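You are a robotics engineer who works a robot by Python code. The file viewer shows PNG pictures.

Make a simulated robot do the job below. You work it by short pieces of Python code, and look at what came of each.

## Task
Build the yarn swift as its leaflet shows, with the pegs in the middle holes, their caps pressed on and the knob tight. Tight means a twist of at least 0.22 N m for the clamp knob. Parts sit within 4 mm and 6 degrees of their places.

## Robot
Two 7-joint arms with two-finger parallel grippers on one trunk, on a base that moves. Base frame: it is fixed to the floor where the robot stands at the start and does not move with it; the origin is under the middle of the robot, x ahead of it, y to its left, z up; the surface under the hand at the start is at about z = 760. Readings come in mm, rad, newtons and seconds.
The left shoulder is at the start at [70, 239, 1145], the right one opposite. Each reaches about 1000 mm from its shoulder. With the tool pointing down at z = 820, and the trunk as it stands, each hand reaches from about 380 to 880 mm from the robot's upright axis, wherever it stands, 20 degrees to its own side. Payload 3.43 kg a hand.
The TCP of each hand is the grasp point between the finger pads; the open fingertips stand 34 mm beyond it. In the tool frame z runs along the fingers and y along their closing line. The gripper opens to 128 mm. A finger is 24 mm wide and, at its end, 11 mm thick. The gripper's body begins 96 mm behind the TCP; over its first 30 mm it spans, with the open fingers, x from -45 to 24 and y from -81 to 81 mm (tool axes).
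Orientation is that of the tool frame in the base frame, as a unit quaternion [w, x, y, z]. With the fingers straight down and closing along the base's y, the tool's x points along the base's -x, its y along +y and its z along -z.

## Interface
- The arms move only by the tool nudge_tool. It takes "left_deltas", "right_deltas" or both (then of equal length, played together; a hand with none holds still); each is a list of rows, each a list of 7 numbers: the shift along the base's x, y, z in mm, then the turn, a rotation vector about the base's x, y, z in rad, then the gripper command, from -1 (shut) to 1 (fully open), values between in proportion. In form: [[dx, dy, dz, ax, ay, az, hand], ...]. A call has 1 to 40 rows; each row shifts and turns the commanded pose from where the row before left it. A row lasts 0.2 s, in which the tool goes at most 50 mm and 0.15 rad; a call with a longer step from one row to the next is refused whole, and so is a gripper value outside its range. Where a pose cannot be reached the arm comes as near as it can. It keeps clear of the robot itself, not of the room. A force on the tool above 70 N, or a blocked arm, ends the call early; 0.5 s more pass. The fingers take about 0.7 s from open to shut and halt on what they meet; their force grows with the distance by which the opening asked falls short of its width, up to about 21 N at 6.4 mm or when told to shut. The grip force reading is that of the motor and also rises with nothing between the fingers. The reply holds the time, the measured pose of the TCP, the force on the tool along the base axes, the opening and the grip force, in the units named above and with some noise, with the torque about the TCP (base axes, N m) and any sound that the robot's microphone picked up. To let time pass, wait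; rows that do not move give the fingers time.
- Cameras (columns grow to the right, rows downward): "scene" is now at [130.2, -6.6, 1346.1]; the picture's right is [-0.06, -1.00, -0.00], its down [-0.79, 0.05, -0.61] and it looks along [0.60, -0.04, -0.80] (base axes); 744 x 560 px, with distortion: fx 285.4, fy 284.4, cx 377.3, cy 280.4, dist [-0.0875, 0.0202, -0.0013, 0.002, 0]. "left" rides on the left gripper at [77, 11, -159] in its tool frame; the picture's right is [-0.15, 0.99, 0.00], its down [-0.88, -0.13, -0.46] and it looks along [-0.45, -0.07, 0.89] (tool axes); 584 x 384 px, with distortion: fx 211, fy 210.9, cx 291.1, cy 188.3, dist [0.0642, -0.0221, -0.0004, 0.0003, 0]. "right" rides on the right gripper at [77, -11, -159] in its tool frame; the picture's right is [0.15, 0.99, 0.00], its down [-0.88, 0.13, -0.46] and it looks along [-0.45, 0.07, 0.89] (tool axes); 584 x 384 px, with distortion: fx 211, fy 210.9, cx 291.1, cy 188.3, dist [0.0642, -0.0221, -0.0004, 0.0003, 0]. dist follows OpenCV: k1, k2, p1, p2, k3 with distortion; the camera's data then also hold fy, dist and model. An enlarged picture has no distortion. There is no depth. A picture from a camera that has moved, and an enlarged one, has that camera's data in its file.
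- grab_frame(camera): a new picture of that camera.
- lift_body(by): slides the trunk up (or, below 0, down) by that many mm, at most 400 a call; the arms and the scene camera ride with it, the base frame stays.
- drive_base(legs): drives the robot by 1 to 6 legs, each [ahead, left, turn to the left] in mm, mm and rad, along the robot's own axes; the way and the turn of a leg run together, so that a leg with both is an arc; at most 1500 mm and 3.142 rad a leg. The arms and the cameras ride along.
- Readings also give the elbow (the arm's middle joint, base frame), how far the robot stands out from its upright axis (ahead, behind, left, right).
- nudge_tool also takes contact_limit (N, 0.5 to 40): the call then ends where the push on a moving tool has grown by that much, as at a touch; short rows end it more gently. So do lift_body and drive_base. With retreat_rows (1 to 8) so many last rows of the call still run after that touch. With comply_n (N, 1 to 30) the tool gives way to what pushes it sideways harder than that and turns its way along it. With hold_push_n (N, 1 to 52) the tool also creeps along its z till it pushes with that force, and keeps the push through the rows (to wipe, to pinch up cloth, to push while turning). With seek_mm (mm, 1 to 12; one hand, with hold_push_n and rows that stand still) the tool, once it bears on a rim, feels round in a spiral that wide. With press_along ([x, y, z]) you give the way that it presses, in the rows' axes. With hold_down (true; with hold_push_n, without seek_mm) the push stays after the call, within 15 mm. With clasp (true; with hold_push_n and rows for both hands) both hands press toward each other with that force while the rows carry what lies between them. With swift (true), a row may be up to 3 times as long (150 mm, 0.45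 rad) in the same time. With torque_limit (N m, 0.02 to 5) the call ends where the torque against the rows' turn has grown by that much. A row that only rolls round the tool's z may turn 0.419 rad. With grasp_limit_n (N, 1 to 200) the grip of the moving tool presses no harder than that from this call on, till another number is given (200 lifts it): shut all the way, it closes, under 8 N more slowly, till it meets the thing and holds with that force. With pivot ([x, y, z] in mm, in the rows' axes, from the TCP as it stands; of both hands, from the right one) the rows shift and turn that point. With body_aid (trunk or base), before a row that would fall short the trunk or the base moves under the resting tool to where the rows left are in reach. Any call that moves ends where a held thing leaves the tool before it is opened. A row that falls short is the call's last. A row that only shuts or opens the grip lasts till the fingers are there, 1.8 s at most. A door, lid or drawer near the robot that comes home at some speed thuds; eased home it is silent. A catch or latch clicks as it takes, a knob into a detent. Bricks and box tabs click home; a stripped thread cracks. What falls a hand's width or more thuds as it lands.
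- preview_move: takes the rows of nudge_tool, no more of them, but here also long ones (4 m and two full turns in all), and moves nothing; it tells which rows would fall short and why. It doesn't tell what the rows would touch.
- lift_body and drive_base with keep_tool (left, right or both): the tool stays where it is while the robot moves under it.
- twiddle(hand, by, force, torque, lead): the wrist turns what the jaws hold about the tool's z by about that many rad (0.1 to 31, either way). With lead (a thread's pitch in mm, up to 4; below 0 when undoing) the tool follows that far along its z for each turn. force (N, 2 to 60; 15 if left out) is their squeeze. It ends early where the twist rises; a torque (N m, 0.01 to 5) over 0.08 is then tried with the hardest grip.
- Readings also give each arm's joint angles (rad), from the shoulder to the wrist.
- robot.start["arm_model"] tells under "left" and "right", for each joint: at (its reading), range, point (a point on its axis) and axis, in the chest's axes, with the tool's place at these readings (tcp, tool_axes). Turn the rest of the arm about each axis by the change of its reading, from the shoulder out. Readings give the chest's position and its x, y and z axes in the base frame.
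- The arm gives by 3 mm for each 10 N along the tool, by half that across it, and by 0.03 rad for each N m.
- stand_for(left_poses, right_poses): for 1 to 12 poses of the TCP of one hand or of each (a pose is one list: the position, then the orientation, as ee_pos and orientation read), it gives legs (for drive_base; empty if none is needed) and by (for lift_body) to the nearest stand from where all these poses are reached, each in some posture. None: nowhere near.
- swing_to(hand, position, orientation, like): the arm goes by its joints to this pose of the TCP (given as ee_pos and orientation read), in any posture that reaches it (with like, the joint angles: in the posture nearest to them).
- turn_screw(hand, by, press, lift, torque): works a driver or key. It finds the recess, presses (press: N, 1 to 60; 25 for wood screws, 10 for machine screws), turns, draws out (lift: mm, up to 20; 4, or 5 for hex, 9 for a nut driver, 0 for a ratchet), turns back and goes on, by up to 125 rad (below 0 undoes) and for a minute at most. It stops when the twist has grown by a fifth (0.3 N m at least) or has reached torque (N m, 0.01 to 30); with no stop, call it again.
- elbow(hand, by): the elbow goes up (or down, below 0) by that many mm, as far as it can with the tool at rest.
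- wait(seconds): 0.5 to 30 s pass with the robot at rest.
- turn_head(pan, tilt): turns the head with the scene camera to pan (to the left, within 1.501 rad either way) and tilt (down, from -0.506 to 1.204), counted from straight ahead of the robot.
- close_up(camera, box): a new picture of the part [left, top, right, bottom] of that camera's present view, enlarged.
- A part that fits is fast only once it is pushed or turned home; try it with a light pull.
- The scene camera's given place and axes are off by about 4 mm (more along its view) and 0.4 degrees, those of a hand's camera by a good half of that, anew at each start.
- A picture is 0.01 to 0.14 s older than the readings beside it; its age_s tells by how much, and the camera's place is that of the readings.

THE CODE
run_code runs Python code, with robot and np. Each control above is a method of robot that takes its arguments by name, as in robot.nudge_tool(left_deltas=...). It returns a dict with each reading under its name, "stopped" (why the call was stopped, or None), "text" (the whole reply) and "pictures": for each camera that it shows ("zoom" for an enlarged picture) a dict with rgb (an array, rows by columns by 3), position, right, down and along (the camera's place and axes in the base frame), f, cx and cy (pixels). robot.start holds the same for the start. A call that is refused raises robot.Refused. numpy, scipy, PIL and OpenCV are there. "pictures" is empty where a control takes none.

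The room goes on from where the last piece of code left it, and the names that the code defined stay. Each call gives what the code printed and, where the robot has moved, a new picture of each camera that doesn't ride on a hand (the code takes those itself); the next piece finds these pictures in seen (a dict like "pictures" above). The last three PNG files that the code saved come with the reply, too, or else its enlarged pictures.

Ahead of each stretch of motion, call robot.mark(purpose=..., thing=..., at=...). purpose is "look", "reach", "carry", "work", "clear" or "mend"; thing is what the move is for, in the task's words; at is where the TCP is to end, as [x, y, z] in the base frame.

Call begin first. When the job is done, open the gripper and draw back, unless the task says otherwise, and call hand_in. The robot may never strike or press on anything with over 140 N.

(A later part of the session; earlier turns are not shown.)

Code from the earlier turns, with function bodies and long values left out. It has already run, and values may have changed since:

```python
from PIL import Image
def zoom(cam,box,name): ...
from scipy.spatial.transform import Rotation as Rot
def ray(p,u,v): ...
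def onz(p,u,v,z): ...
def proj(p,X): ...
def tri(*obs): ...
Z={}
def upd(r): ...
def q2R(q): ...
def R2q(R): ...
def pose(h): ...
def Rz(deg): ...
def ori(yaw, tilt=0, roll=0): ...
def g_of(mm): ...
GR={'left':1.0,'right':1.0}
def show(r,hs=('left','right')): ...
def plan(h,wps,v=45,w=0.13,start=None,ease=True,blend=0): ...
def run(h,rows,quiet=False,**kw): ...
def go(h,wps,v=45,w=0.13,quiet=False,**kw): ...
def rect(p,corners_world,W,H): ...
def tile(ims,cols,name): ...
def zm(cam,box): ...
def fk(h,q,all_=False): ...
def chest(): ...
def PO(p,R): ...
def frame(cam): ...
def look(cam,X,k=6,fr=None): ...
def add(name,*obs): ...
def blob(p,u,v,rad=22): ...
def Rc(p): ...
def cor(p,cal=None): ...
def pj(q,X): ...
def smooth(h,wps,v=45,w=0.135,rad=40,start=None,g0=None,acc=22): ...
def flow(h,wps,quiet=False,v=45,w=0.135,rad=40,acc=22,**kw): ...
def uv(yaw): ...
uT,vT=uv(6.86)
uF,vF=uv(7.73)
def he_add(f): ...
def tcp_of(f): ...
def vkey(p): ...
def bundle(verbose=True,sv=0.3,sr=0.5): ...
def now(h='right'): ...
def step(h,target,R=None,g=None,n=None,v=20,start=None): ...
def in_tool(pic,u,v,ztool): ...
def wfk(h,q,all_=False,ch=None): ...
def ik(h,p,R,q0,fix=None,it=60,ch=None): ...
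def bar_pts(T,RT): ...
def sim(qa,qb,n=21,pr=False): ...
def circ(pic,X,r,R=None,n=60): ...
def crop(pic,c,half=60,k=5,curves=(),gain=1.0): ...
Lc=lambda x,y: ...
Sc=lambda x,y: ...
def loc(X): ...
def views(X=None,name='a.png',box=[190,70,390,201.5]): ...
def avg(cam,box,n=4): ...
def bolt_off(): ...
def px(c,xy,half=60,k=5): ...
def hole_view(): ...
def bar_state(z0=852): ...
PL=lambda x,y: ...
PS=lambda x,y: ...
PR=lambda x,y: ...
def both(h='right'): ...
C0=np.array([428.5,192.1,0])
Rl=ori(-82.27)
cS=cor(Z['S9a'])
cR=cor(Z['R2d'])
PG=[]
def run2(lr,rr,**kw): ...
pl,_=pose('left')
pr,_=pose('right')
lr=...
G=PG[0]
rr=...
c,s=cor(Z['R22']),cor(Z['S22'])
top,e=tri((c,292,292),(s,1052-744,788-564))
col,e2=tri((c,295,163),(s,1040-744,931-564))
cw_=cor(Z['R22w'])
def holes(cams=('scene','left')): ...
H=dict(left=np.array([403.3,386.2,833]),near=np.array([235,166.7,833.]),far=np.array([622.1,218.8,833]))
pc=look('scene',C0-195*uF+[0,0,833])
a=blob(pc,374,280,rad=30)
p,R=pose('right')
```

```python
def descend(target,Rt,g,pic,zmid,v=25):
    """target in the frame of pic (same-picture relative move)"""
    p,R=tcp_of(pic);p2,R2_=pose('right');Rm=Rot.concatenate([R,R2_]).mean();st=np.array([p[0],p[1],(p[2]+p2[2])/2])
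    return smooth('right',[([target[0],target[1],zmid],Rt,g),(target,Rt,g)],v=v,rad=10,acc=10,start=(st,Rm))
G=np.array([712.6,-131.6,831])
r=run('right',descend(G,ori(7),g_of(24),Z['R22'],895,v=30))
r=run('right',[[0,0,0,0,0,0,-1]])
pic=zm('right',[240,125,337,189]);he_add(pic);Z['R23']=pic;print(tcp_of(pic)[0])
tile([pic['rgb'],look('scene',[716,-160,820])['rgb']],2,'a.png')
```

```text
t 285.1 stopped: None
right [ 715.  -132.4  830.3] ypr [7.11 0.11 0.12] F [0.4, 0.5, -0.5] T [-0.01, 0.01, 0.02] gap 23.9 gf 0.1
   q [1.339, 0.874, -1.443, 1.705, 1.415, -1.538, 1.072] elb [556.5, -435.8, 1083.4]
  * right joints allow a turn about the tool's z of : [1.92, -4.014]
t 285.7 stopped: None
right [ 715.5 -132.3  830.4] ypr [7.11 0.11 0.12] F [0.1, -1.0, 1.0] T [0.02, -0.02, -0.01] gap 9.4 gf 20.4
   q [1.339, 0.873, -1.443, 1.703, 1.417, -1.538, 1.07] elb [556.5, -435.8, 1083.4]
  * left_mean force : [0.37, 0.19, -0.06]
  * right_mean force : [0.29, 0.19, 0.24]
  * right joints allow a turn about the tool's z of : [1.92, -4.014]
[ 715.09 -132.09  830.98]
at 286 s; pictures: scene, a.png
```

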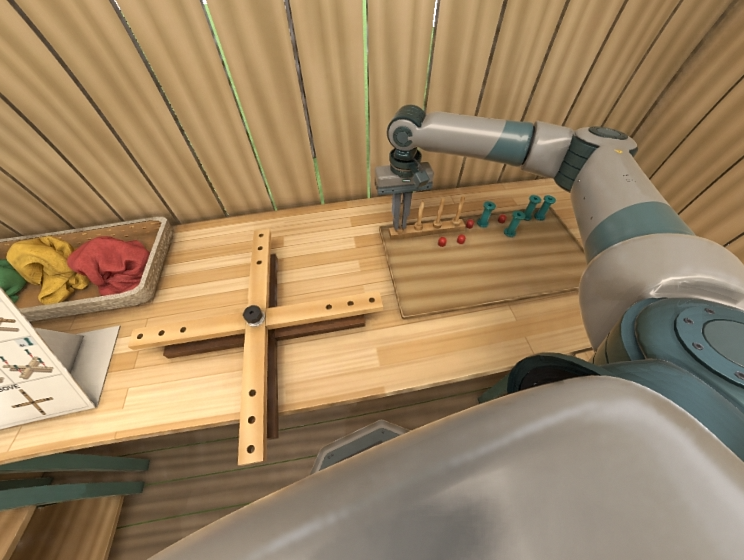

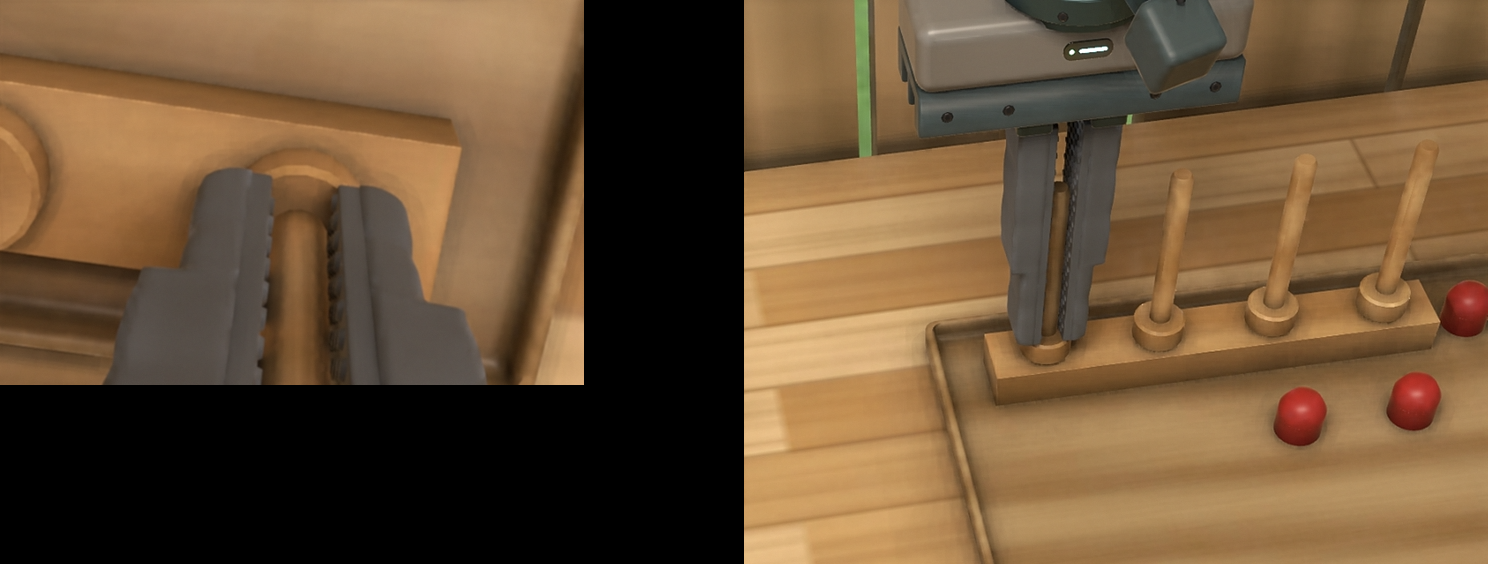

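```python
p,R=tcp_of(pic);hP=in_tool(pic,302,211,38.4)-[4.75,0,0];print(hP,in_tool(pic,303,170,39.3)-[11.8,0,0])
Rt=ori(7.6);T=H['left']-Rt.apply([hP[0],hP[1],0]);T[2]=928
robot.mark(purpose='carry',thing='first peg',at=[T[0],T[1],884])
r=flow('right',[(p+[0,0,60],None,-1),([680,-80,945],Rt,-1),([T[0]+20,T[1]-35,948],Rt,-1),(T,Rt,-1)],rad=25,v=48,acc=10)
Z['R24']=zm('right',[240,105,337,169]);V=views(H['left']+[0,0,20],'b.png');Image.fromarray(Z['R24']['rgb']).save('a.png')
```

```text
[ 0.87 -0.16 38.4 ] [ 0.38 -0.94 39.3 ]
t 290.1 stopped: None
right [402.7 387.3 926.5] ypr [ 7.57 -0.11 -0.01] F [0.0, -0.6, -0.5] T [-0.01, 0.01, -0.05] gap 9.4 gf 20.8
   q [1.539, -0.356, -1.471, 1.164, 1.496, -1.66, 1.754] elb [473.2, 51.8, 1137.5]
  * right joints allow a turn about the tool's z of : [1.222, -4.712]
tcp by cam [401.9  386.66 927.39]
at 290 s; pictures: scene, b.png, a.png
```

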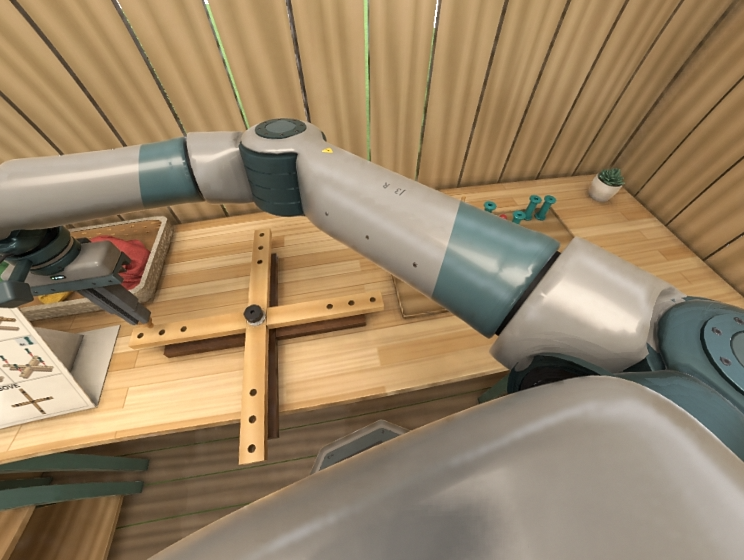

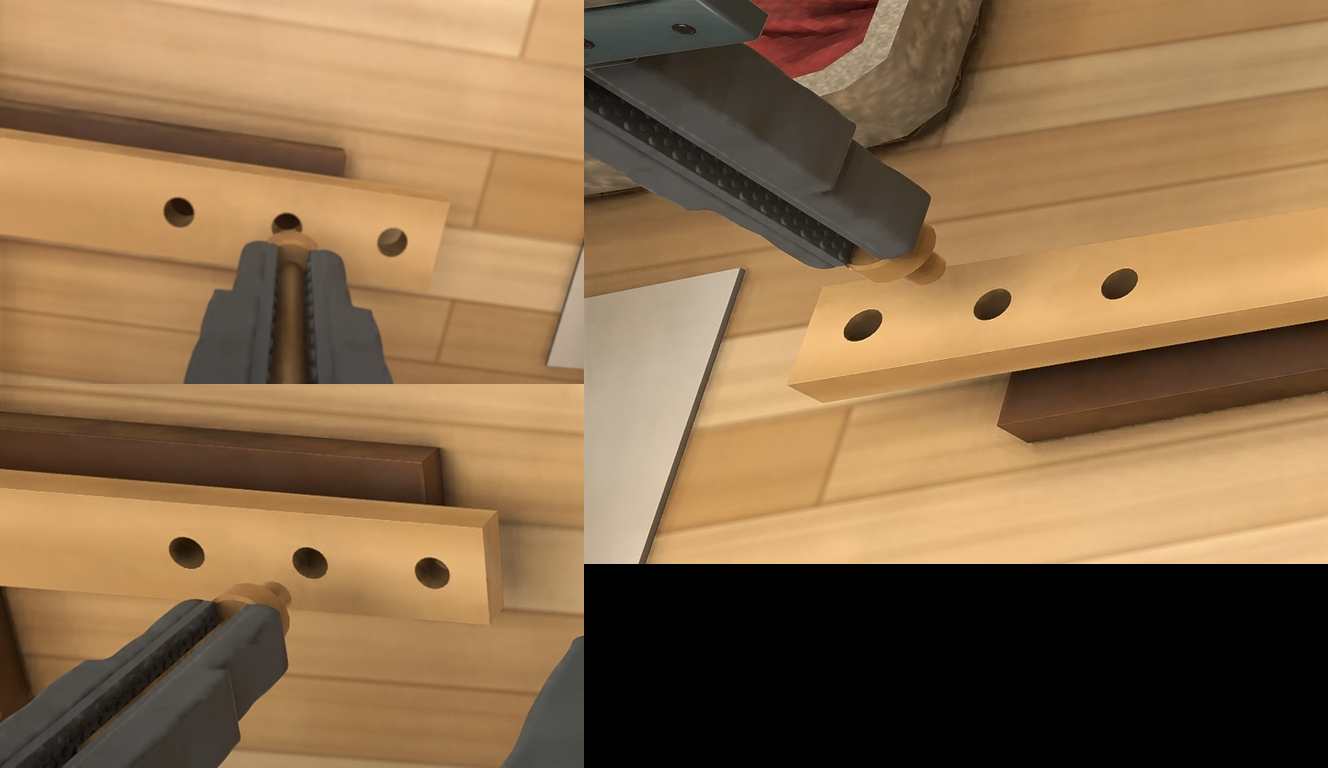

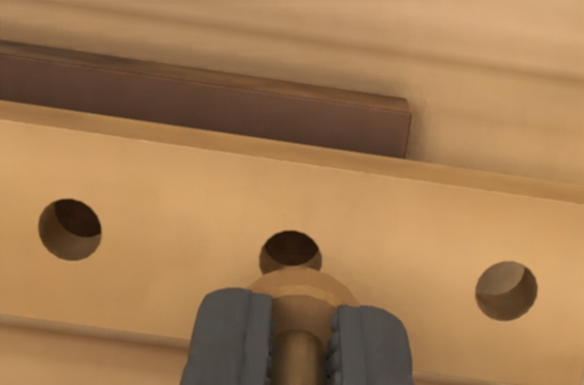

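```python
def mid_hole(pic,a,b):
    c=cor(pic);z=833.
    for i in range(4):
        A,Bq=onz(c,*a,z),onz(c,*b,z);z=c['position'][2]-(c['position'][2]-z)*90/np.linalg.norm(A-Bq)
    return (onz(c,*a,z)+onz(c,*b,z))/2,(onz(c,*a,833)+onz(c,*b,833))/2
pic=Z['R24'];p,R=tcp_of(pic);M,M0=mid_hole(pic,(70,229.5),(506,290.5));pw=p+R.apply([0.6,-0.3,62]);print(M,M0,pw,onz(cor(pic),291,260.5,M[2]))
l,s=V['l'],V['s']
tile([crop(l,(275,205),half=60,k=5,gain=1.2,curves=[(circ(l,[H['left'][0],H['left'][1],z],rr),(0,0,255)) for z,rr in((pw[2],5),(pw[2]+12,11.8),(833,6.5))]),crop(s,(355,275),half=60,k=5,gain=1.1,curves=[(circ(s,[H['left'][0],H['left'][1],z],rr),(0,0,255)) for z,rr in((pw[2],5),(pw[2]+12,11.8),(833,6.5))])],2,'a.png')
```

```text
[402.36 384.38 831.23] [401.85 384.27 833.  ] [401.44 386.17 865.39] [402.36 384.53 831.23]
at 290 s; pictures: a.png
```

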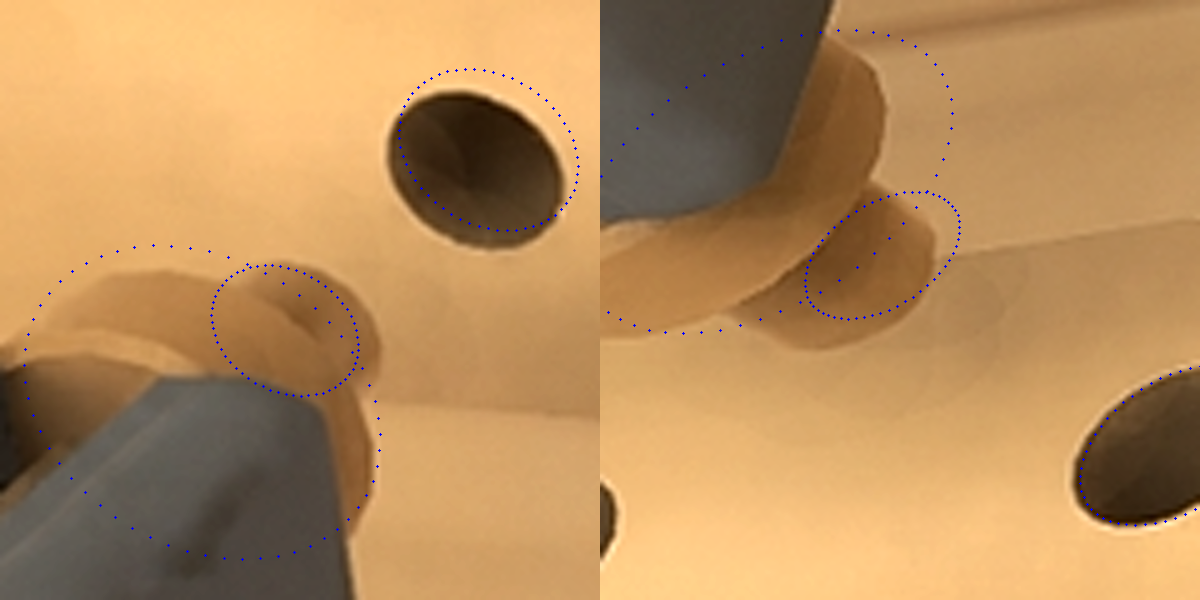

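```python
rows=[[0.8,-1.5,-5,0,0,0,-1]]+[[0,0,-5,0,0,0,-1]]*4+[[0,0,-3,0,0,0,-1]]*7
r=run('right',rows,contact_limit=8)
V=views(H['left']+[0,0,10],'b.png')
```

```text
t 292.9 stopped: None
right [402.9 384.6 882.6] ypr [ 7.57 -0.11 -0.01] F [0.7, 0.1, 0.8] T [0.0, -0.08, 0.0] gap 9.4 gf 20.6
   q [1.478, -0.347, -1.531, 1.169, 1.457, -1.6, 1.754] elb [472.0, 49.6, 1116.4]
  * right joints allow a turn about the tool's z of : [1.222, -4.712]
tcp by cam [403.56 385.99 882.2 ]
at 293 s; pictures: scene, b.png
```

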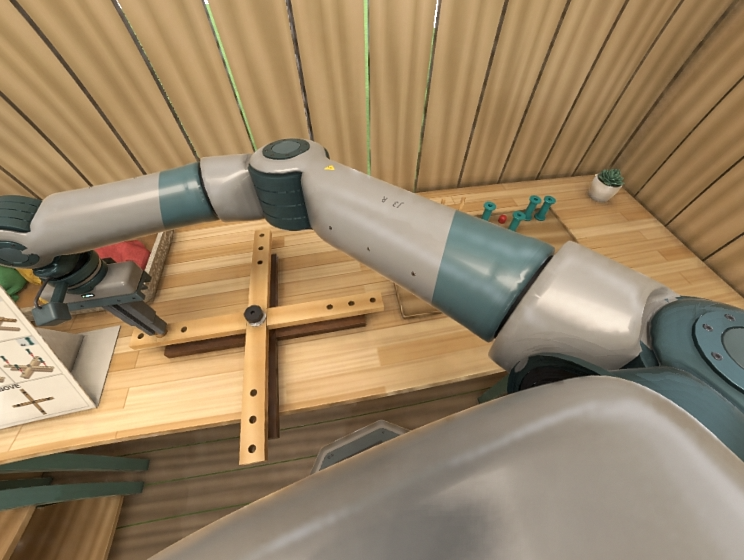

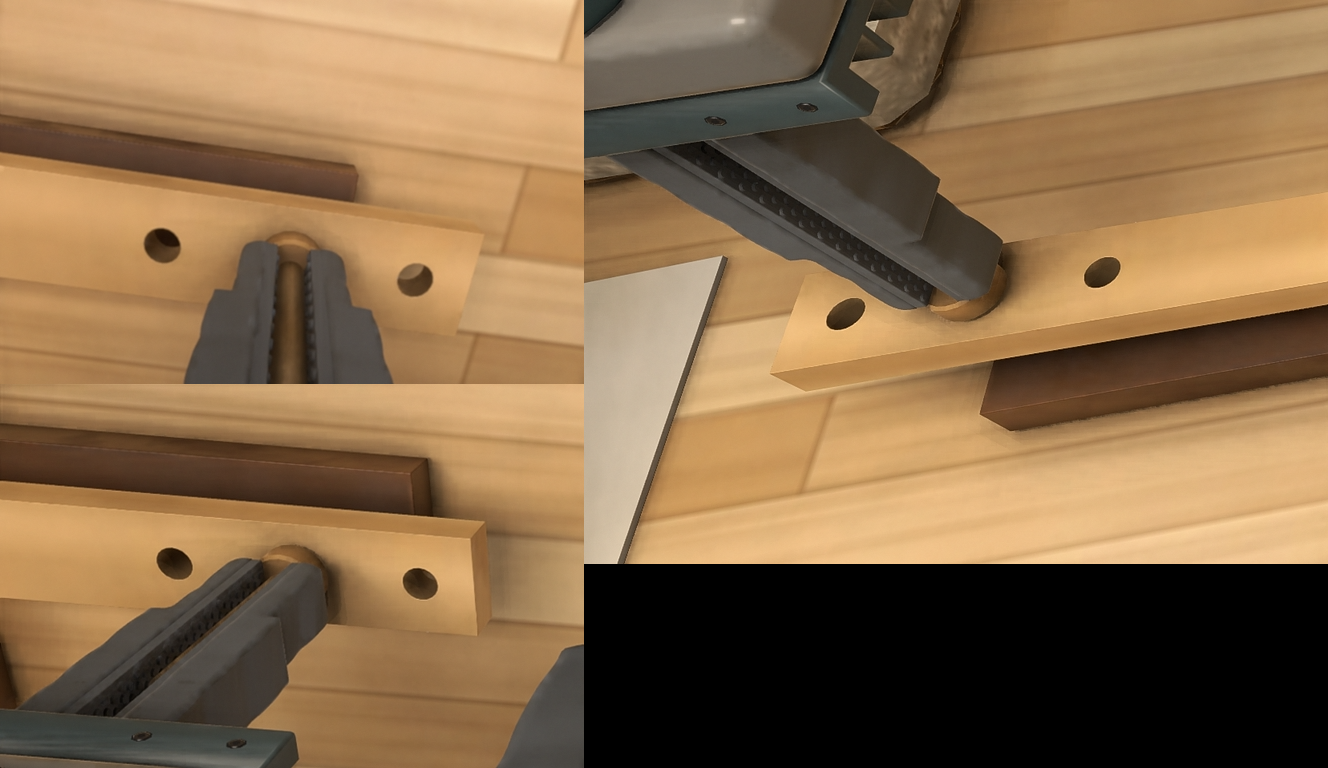

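```python
robot.mark(purpose='work',thing='first peg',at=[403,385,881])
r=run('right',[[0,0,-1.2,0,0,0,-1]]*3+[[0,0,0,0,0,0,-1]]*2)
V=views(H['left']+[0,0,10],'b.png')
```

```text
t 294.0 stopped: None
right [403.3 386.  882.3] ypr [ 7.45 -0.34 -0.14] F [3.8, -0.9, 8.3] T [-0.01, -0.1, 0.04] gap 9.4 gf 21.0
   q [1.477, -0.349, -1.532, 1.169, 1.454, -1.6, 1.756] elb [472.0, 49.6, 1116.4]
  * left_mean force : [-0.09, 0.18, 0.04]
  * right_mean force : [3.28, -0.79, 7.32]
  * right joints allow a turn about the tool's z of : [1.222, -4.712]
tcp by cam [402.53 385.27 881.71]
at 294 s; pictures: scene, b.png
```

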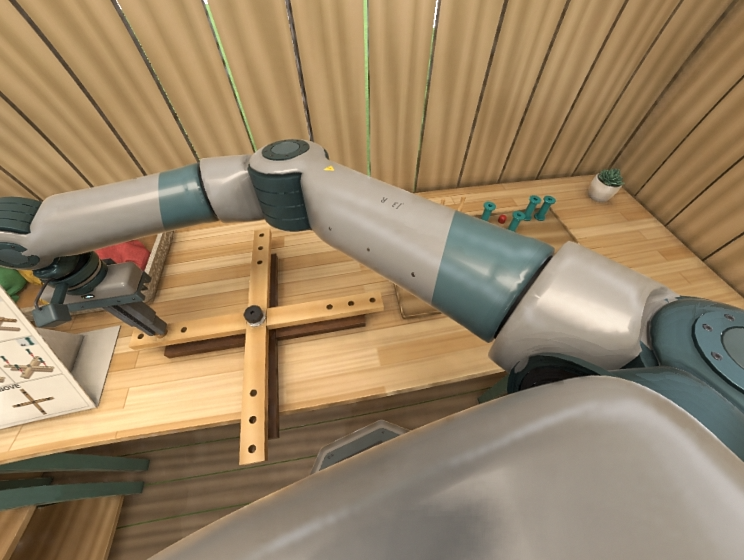

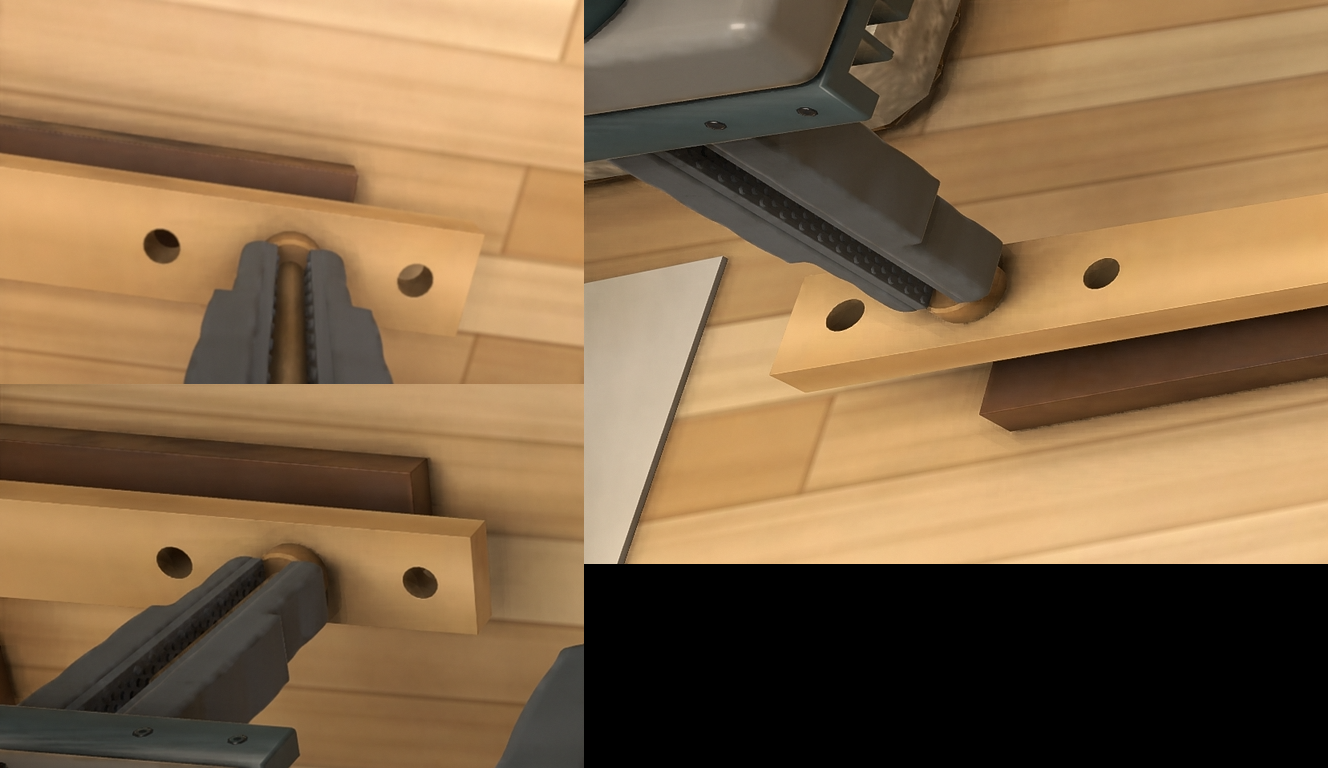

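```python
def leave(thing,g,zup,nxt,nthing,zgrip,Rn,gn,via=None,unload=2.5,zhover=925,gopen=None):
    p,R=pose('right')
    robot.mark(purpose='clear',thing=thing,at=[p[0],p[1],zup])
    r=run('right',[[0,0,unload,0,0,0,gopen or g],[0,0,1,0,0,0,g]],quiet=True)
    p,R=pose('right');robot.mark(purpose='reach',thing=nthing,at=[nxt[0],nxt[1],zgrip])
    d=np.array([nxt[0]-p[0],nxt[1]-p[1],0]);d/=np.linalg.norm(d)
    wps=[([p[0],p[1],zup+20],R,g)]+(via or [])+[([nxt[0]-35*d[0],nxt[1]-35*d[1],max(zhover+35,min(zup,zhover+50))],Rn,gn),([nxt[0],nxt[1],zhover],Rn,gn)]
    return flow('right',wps,rad=22,v=48,acc=18)
PEG=[np.array([712.6,-131.6,0])-54.8*k*uT for k in range(4)];print(PEG)
r=leave('first peg',g_of(24),972,PEG[1],'second peg',831,ori(7),g_of(26))
Z['R25']=zm('right',[240,115,337,179]);he_add(Z['R25']);Z['S25']=look('scene',H['left']+[0,0,45]);Z['L25']=look('left',H['left']+[0,0,45],4)
tile([Z['R25']['rgb'],Z['L25']['rgb'],Z['S25']['rgb']],2,'a.png')
```

```text
[array([ 712.6, -131.6,    0. ]), array([ 719.15, -186.01,    0.  ]), array([ 725.69, -240.42,    0.  ]), array([ 732.24, -294.82,    0.  ])]
t 299.6 stopped: None
right [ 719.9 -187.2  925.1] ypr [7.11 0.09 0.46] F [-0.3, 0.0, 0.9] T [0.02, 0.01, -0.02] gap 25.9 gf 0.0
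   q [1.52, 0.991, -1.452, 1.742, 1.559, -1.642, 0.995] elb [540.5, -476.0, 1136.9]
  * right joints allow a turn about the tool's z of : [1.92, -3.84]
at 300 s; pictures: scene, a.png
```

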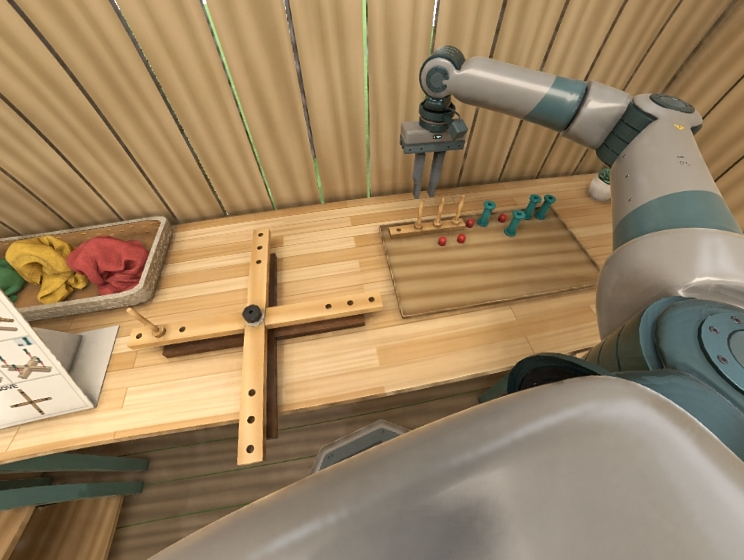

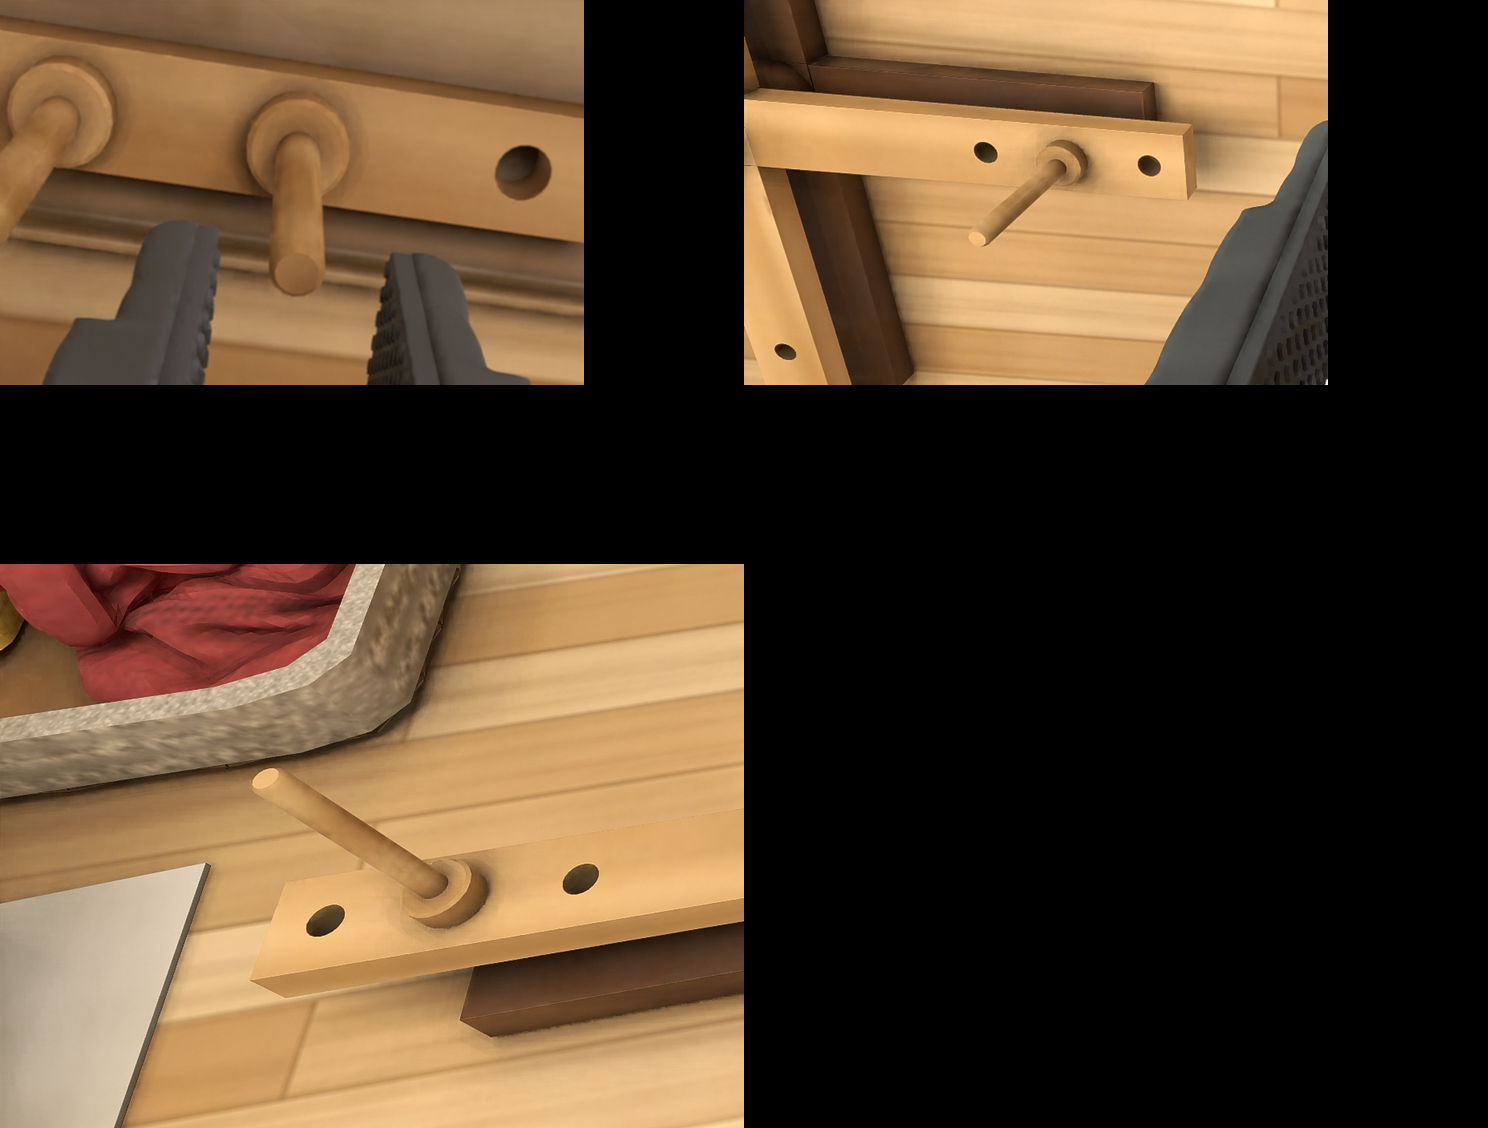

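```python
print('peg1 top',tri((cor(Z['S25']),265,778-564),(cor(Z['L25']),977-744,239)),'collar',tri((cor(Z['S25']),437,885-564),(cor(Z['L25']),1057-744,167)))
def arm_holes(n):
    d=dict(left=uF,near=-vF,far=vF,right=-uF)[n];e=H[n];pc=look('scene',e);c=cor(pc)
    ob=[blob(pc,*pj(c,e+k*d),rad=40) for k in(-45,0,45)];X=np.array([onz(c,*a,833) for a in ob]);print(n,X);return X.mean(0)
def pick_peg(pic,top,col):
    c=cor(pic);a,b=onz(c,*top,874.8),onz(c,*col,792.3);print('peg',a,b);G=(a+b)/2;G[2]=831
    r=run('right',descend(G,ori(7),g_of(24),pic,895,v=30)+[[0,0,0,0,0,0,g_of(24)]],quiet=True)
    r=run('right',[[0,0,0,0,0,0,-1]])
    q=zm('right',[240,125,337,189]);he_add(q);print(tcp_of(q)[0]);return q
H['near']=arm_holes('near')
pic=pick_peg(Z['R25'],(297,273),(298,146));Image.fromarray(pic['rgb']).save('c.png');p,R=tcp_of(pic);zP=(p[2]+pose('right')[0][2])/2
Rt=ori(97.6);T=H['near'].copy();T[2]=928
robot.mark(purpose='carry',thing='second peg',at=[T[0],T[1],883])
r=flow('right',[(p+[0,0,60],None,-1),([680,-160,945],ori(10),-1),([T[0]+35,T[1]-25,948],Rt,-1),(T,Rt,-1)],rad=25,v=48,acc=10)
Z['R26']=zm('right',[240,105,337,169]);V=views(H['near']+[0,0,20],'b.png');Image.fromarray(Z['R26']['rgb']).save('a.png')
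```

```text
peg1 top (array([402.32, 385.6 , 927.77]), [0.31, 0.31]) collar (array([402.65, 385.  , 845.11]), [0.47, 0.47])
near [[279.51 172.84 833.  ]
 [234.84 166.87 833.  ]
 [190.19 160.88 833.  ]]
peg [ 719.56 -186.89  874.8 ] [ 718.41 -187.31  792.3 ]
t 301.8 stopped: None
right [ 717.6 -186.3  831.4] ypr [ 7.11 -0.2  -0.47] F [-0.4, -0.6, 0.6] T [0.02, -0.02, 0.0] gap 9.4 gf 21.3
   q [1.367, 0.977, -1.489, 1.733, 1.435, -1.504, 1.002] elb [540.9, -473.7, 1095.4]
  * left_mean force : [-0.26, 0.29, -0.26]
  * right_mean force : [-0.01, 0.31, -0.02]
  * right joints allow a turn about the tool's z of : [1.92, -4.014]
[ 717.46 -186.29  830.54]
t 306.8 stopped: None
right [236.6 167.1 928.1] ypr [97.54 -0.01  0.16] F [0.8, 0.3, 0.3] T [0.01, 0.01, 0.03] gap 9.4 gf 21.0
   q [1.539, -0.168, -1.51, 2.171, 1.58, -1.639, 1.004] elb [524.2, -8.1, 1141.4]
  * right joints allow a turn about the tool's z of : [1.92, -3.84]
tcp by cam [235.68 167.19 927.69]
at 307 s; pictures: scene, c.png, b.png, a.png
```

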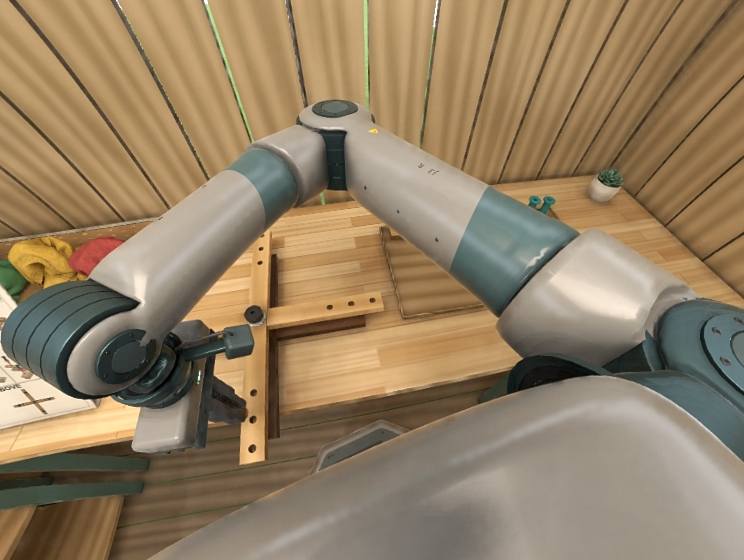

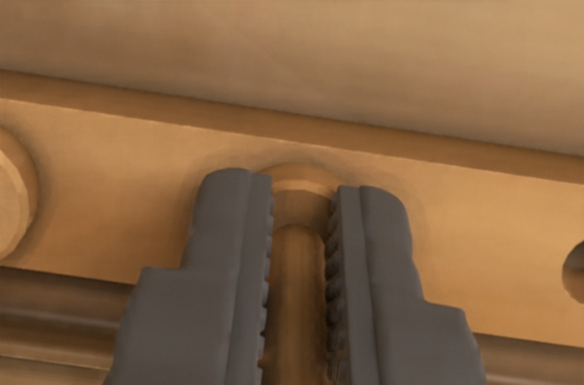

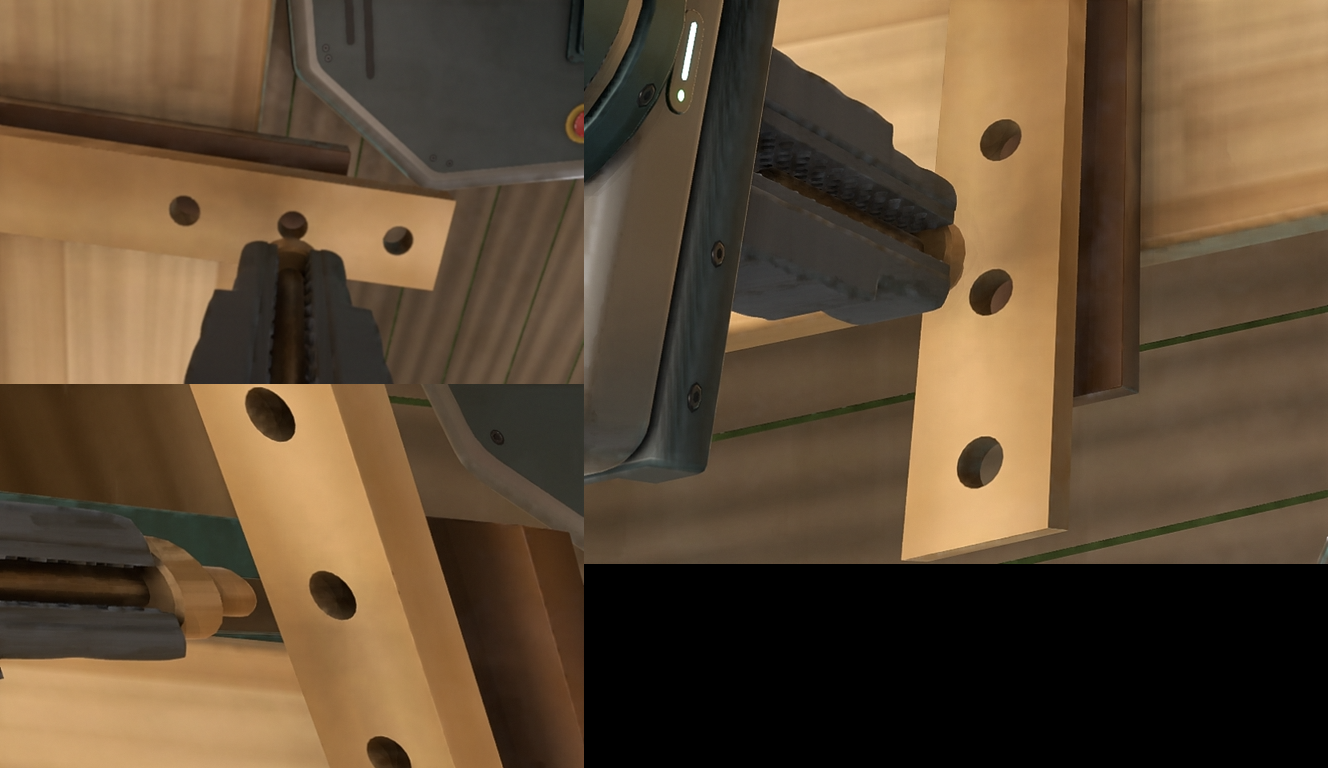

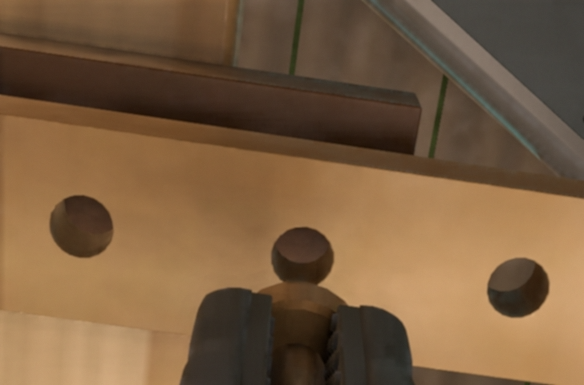

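```python
def put_peg(pic,gp,shaft,a,b,n,zP,thing):
    h=in_tool(gp,*shaft,38.4+(zP-830.7))-[5.0,0,0];h[1]=-0.3;p,R=tcp_of(pic);M,M0=mid_hole(pic,a,b);M=(M+M0)/2
    pw=p+R.apply([h[0],h[1],62]);d=M-pw;print('peg in tool',h,'hole',M,'d',d)
    zt=(p[2]+pose('right')[0][2])/2;dz=zt-(zP+51.5)+1.0;print('dz',dz)
    rest=dz-25
    rows=[[float(d[0]),float(d[1]),-5,0,0,0,-1]]+[[0,0,-5,0,0,0,-1]]*4+[[0,0,-rest/7,0,0,0,-1]]*7
    r=run('right',rows,contact_limit=8);return r
r=put_peg(Z['R26'],pic,(299,225),(81.5,226),(518,287),'near',zP,'second peg')
V=views(H['near']+[0,0,10],'b.png')
```

```text
peg in tool [-1.92 -0.3  38.67] hole [235.33 166.02 832.32] d [ -0.18  -3.18 -33.37]
dz 46.424967041417176
t 309.4 stopped: stopped in row 10 (right hand): the force on the tool changed by as much as was asked; the commanded pose now lies on the row's line, as far along as the tool got
right [236.6 163.3 894. ] ypr [97.54  0.06  0.25] F [-1.1, -0.3, 0.8] T [-0.01, 0.01, 0.03] gap 9.4 gf 20.6
   q [1.494, -0.155, -1.578, 2.182, 1.508, -1.613, 1.004] elb [528.0, -11.3, 1118.1]
  * right joints allow a turn about the tool's z of : [1.92, -4.014]
  * stopped in row 10 (right hand) : the force on the tool changed by as much as was asked; the commanded pose now lies on the row's line, as far along as the tool got
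tcp by cam [237.36 164.06 895.26]
at 309 s; pictures: scene, b.png
```

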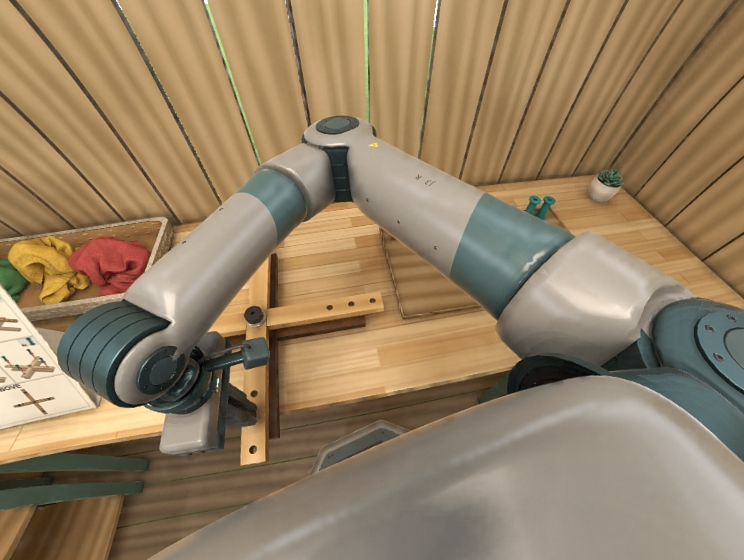

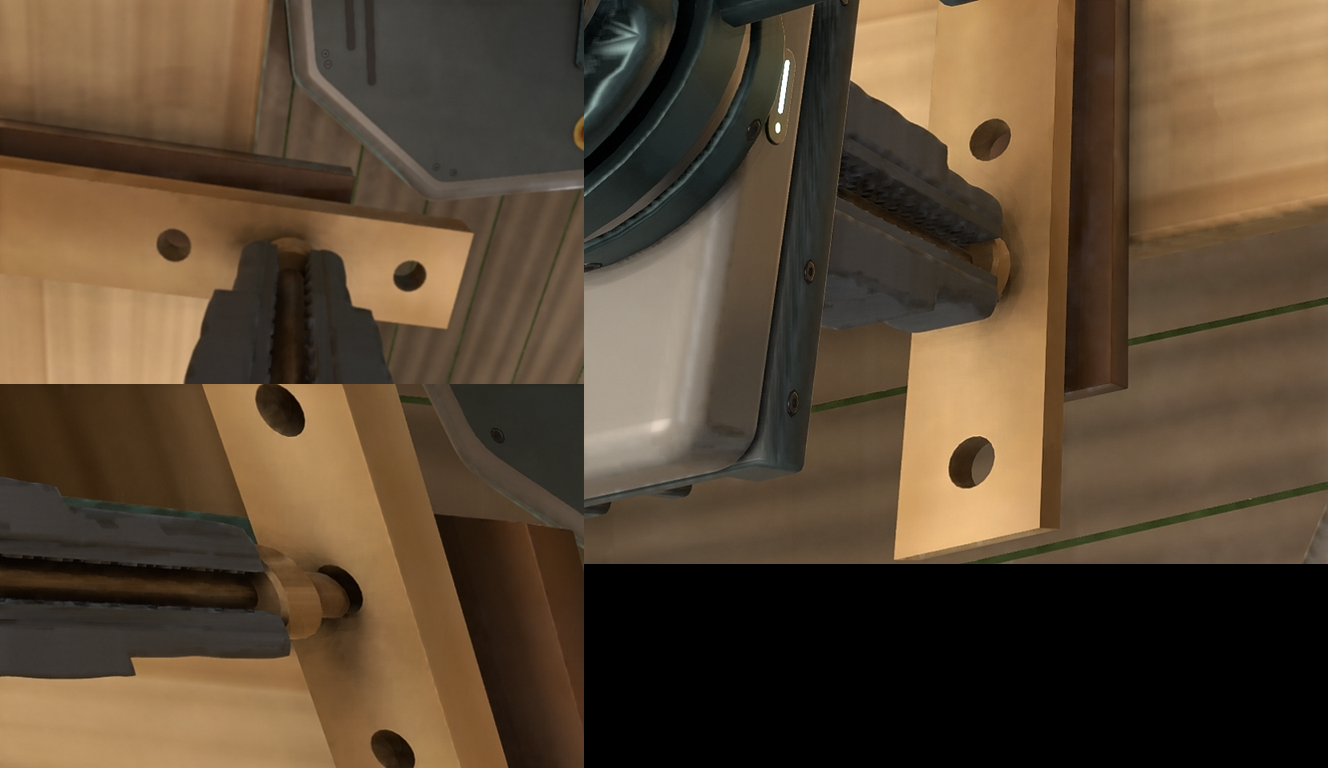

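```python
pc=V['r'];p,R=tcp_of(pc);a=blob(pc,173.5,245,rad=24);b=blob(pc,409.5,276,rad=24);M,M0=mid_hole(pc,a,b);pw=p+R.apply([-1.9,-0.3,62]);print(a,b,M,M0,pw,M-pw)
l=V['l'];Hh=onz(cor(l),339,590-384,833)
Image.fromarray(crop(l,(325,205),half=60,k=6,gain=1.3)).save('a.png')
```

```text
(np.float64(173.5016987542469), np.float64(244.72140430351078)) (np.float64(409.34564643799473), np.float64(275.68997361477574)) [235.41 167.45 829.05] [235.78 166.1  833.  ] [237.07 165.99 833.26] [-1.67  1.46 -4.21]
at 309 s; pictures: a.png
```

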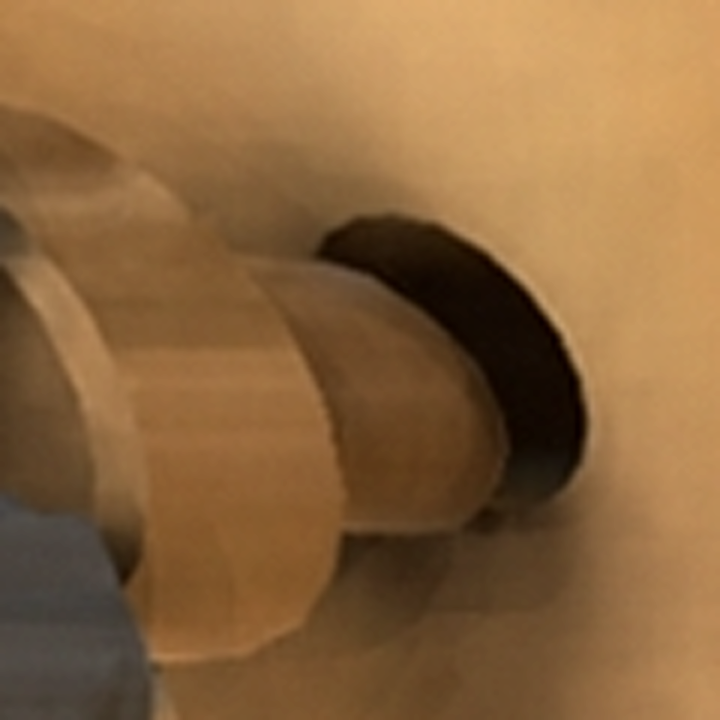

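```python
r=run('right',[[-1.4,1.6,0.3,0,0,0,-1],[0,0,-0.5,0,0,0,-1]]+[[0,0,-2.2,0,0,0,-1]]*6,contact_limit=8)
V=views(H['near']+[0,0,10],'b.png')
```

```text
t 311.4 stopped: None
right [236.4 165.5 880.6] ypr [97.54 -0.01  0.16] F [-0.4, 0.4, 1.2] T [0.02, -0.03, 0.03] gap 9.4 gf 20.6
   q [1.475, -0.159, -1.609, 2.175, 1.477, -1.602, 1.0] elb [525.2, -12.0, 1110.8]
  * right joints allow a turn about the tool's z of : [2.094, -4.014]
tcp by cam [235.31 165.99 881.93]
at 311 s; pictures: scene, b.png
```

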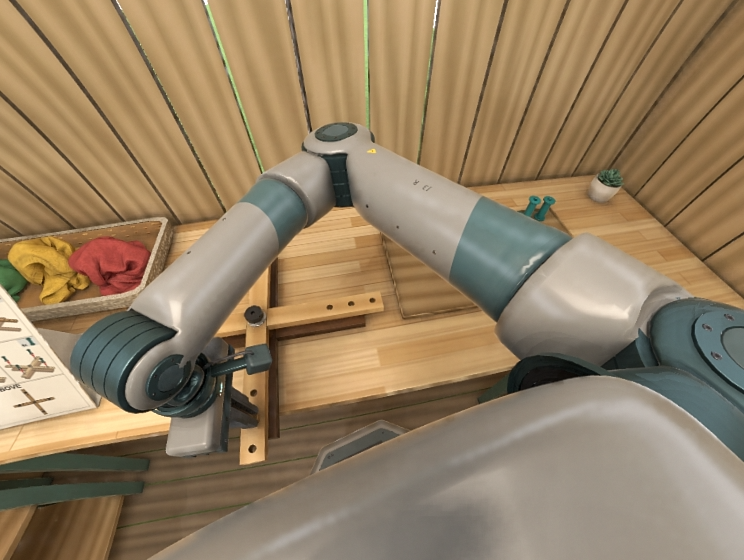

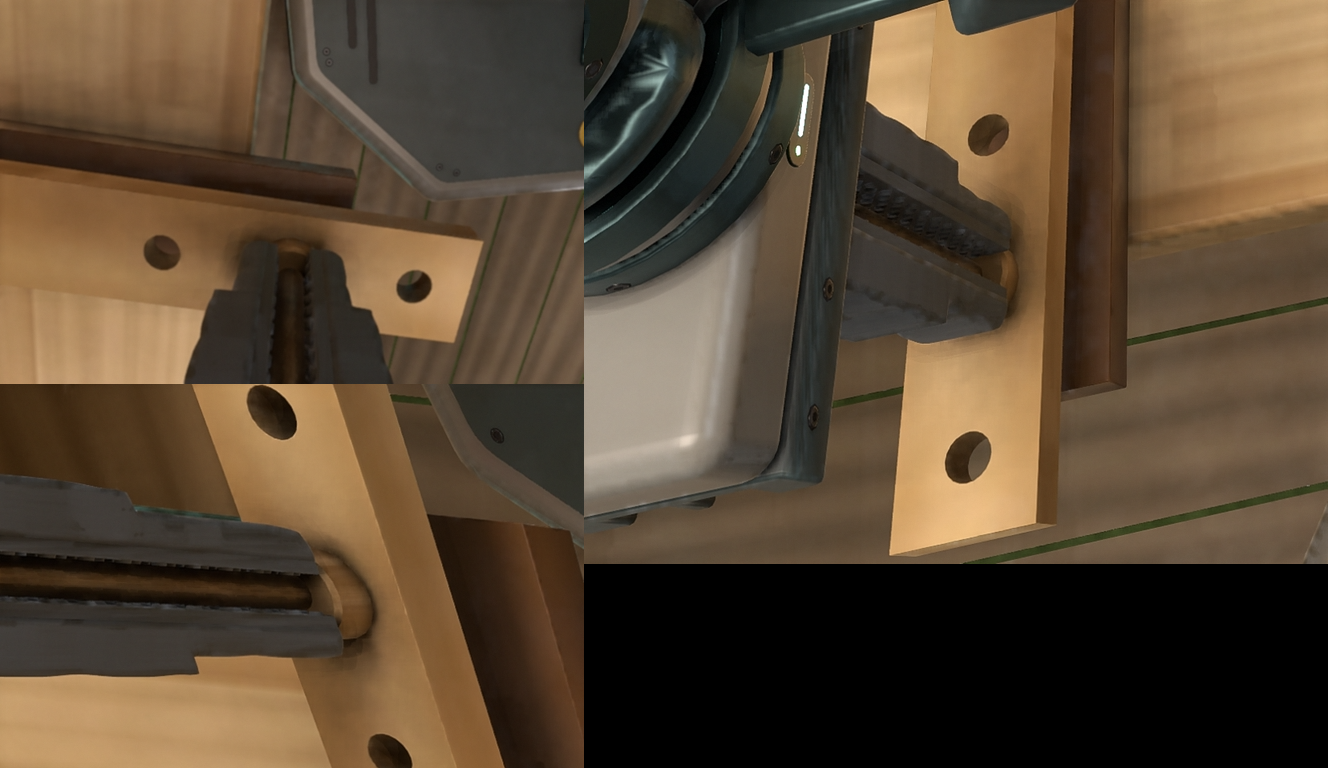

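```python
r=leave('second peg',g_of(24),972,PEG[2],'third peg',831,ori(7),g_of(26),unload=0.5)
Z['R27']=zm('right',[240,115,337,179]);he_add(Z['R27']);Z['S27']=look('scene',H['near']+[0,0,45]);Z['L27']=look('left',H['near']+[0,0,45],4)
tile([Z['R27']['rgb'],Z['L27']['rgb'],Z['S27']['rgb']],2,'a.png')
```

```text
t 317.5 stopped: None
right [ 724.6 -241.   924.2] ypr [ 6.77 -0.12  0.11] F [-0.1, -0.1, -0.1] T [0.01, 0.01, -0.02] gap 26.0 gf 0.2
   q [1.477, 1.082, -1.386, 1.738, 1.543, -1.674, 0.901] elb [518.6, -509.6, 1128.1]
  * right joints allow a turn about the tool's z of : [2.094, -3.84]
at 318 s; pictures: scene, a.png
```

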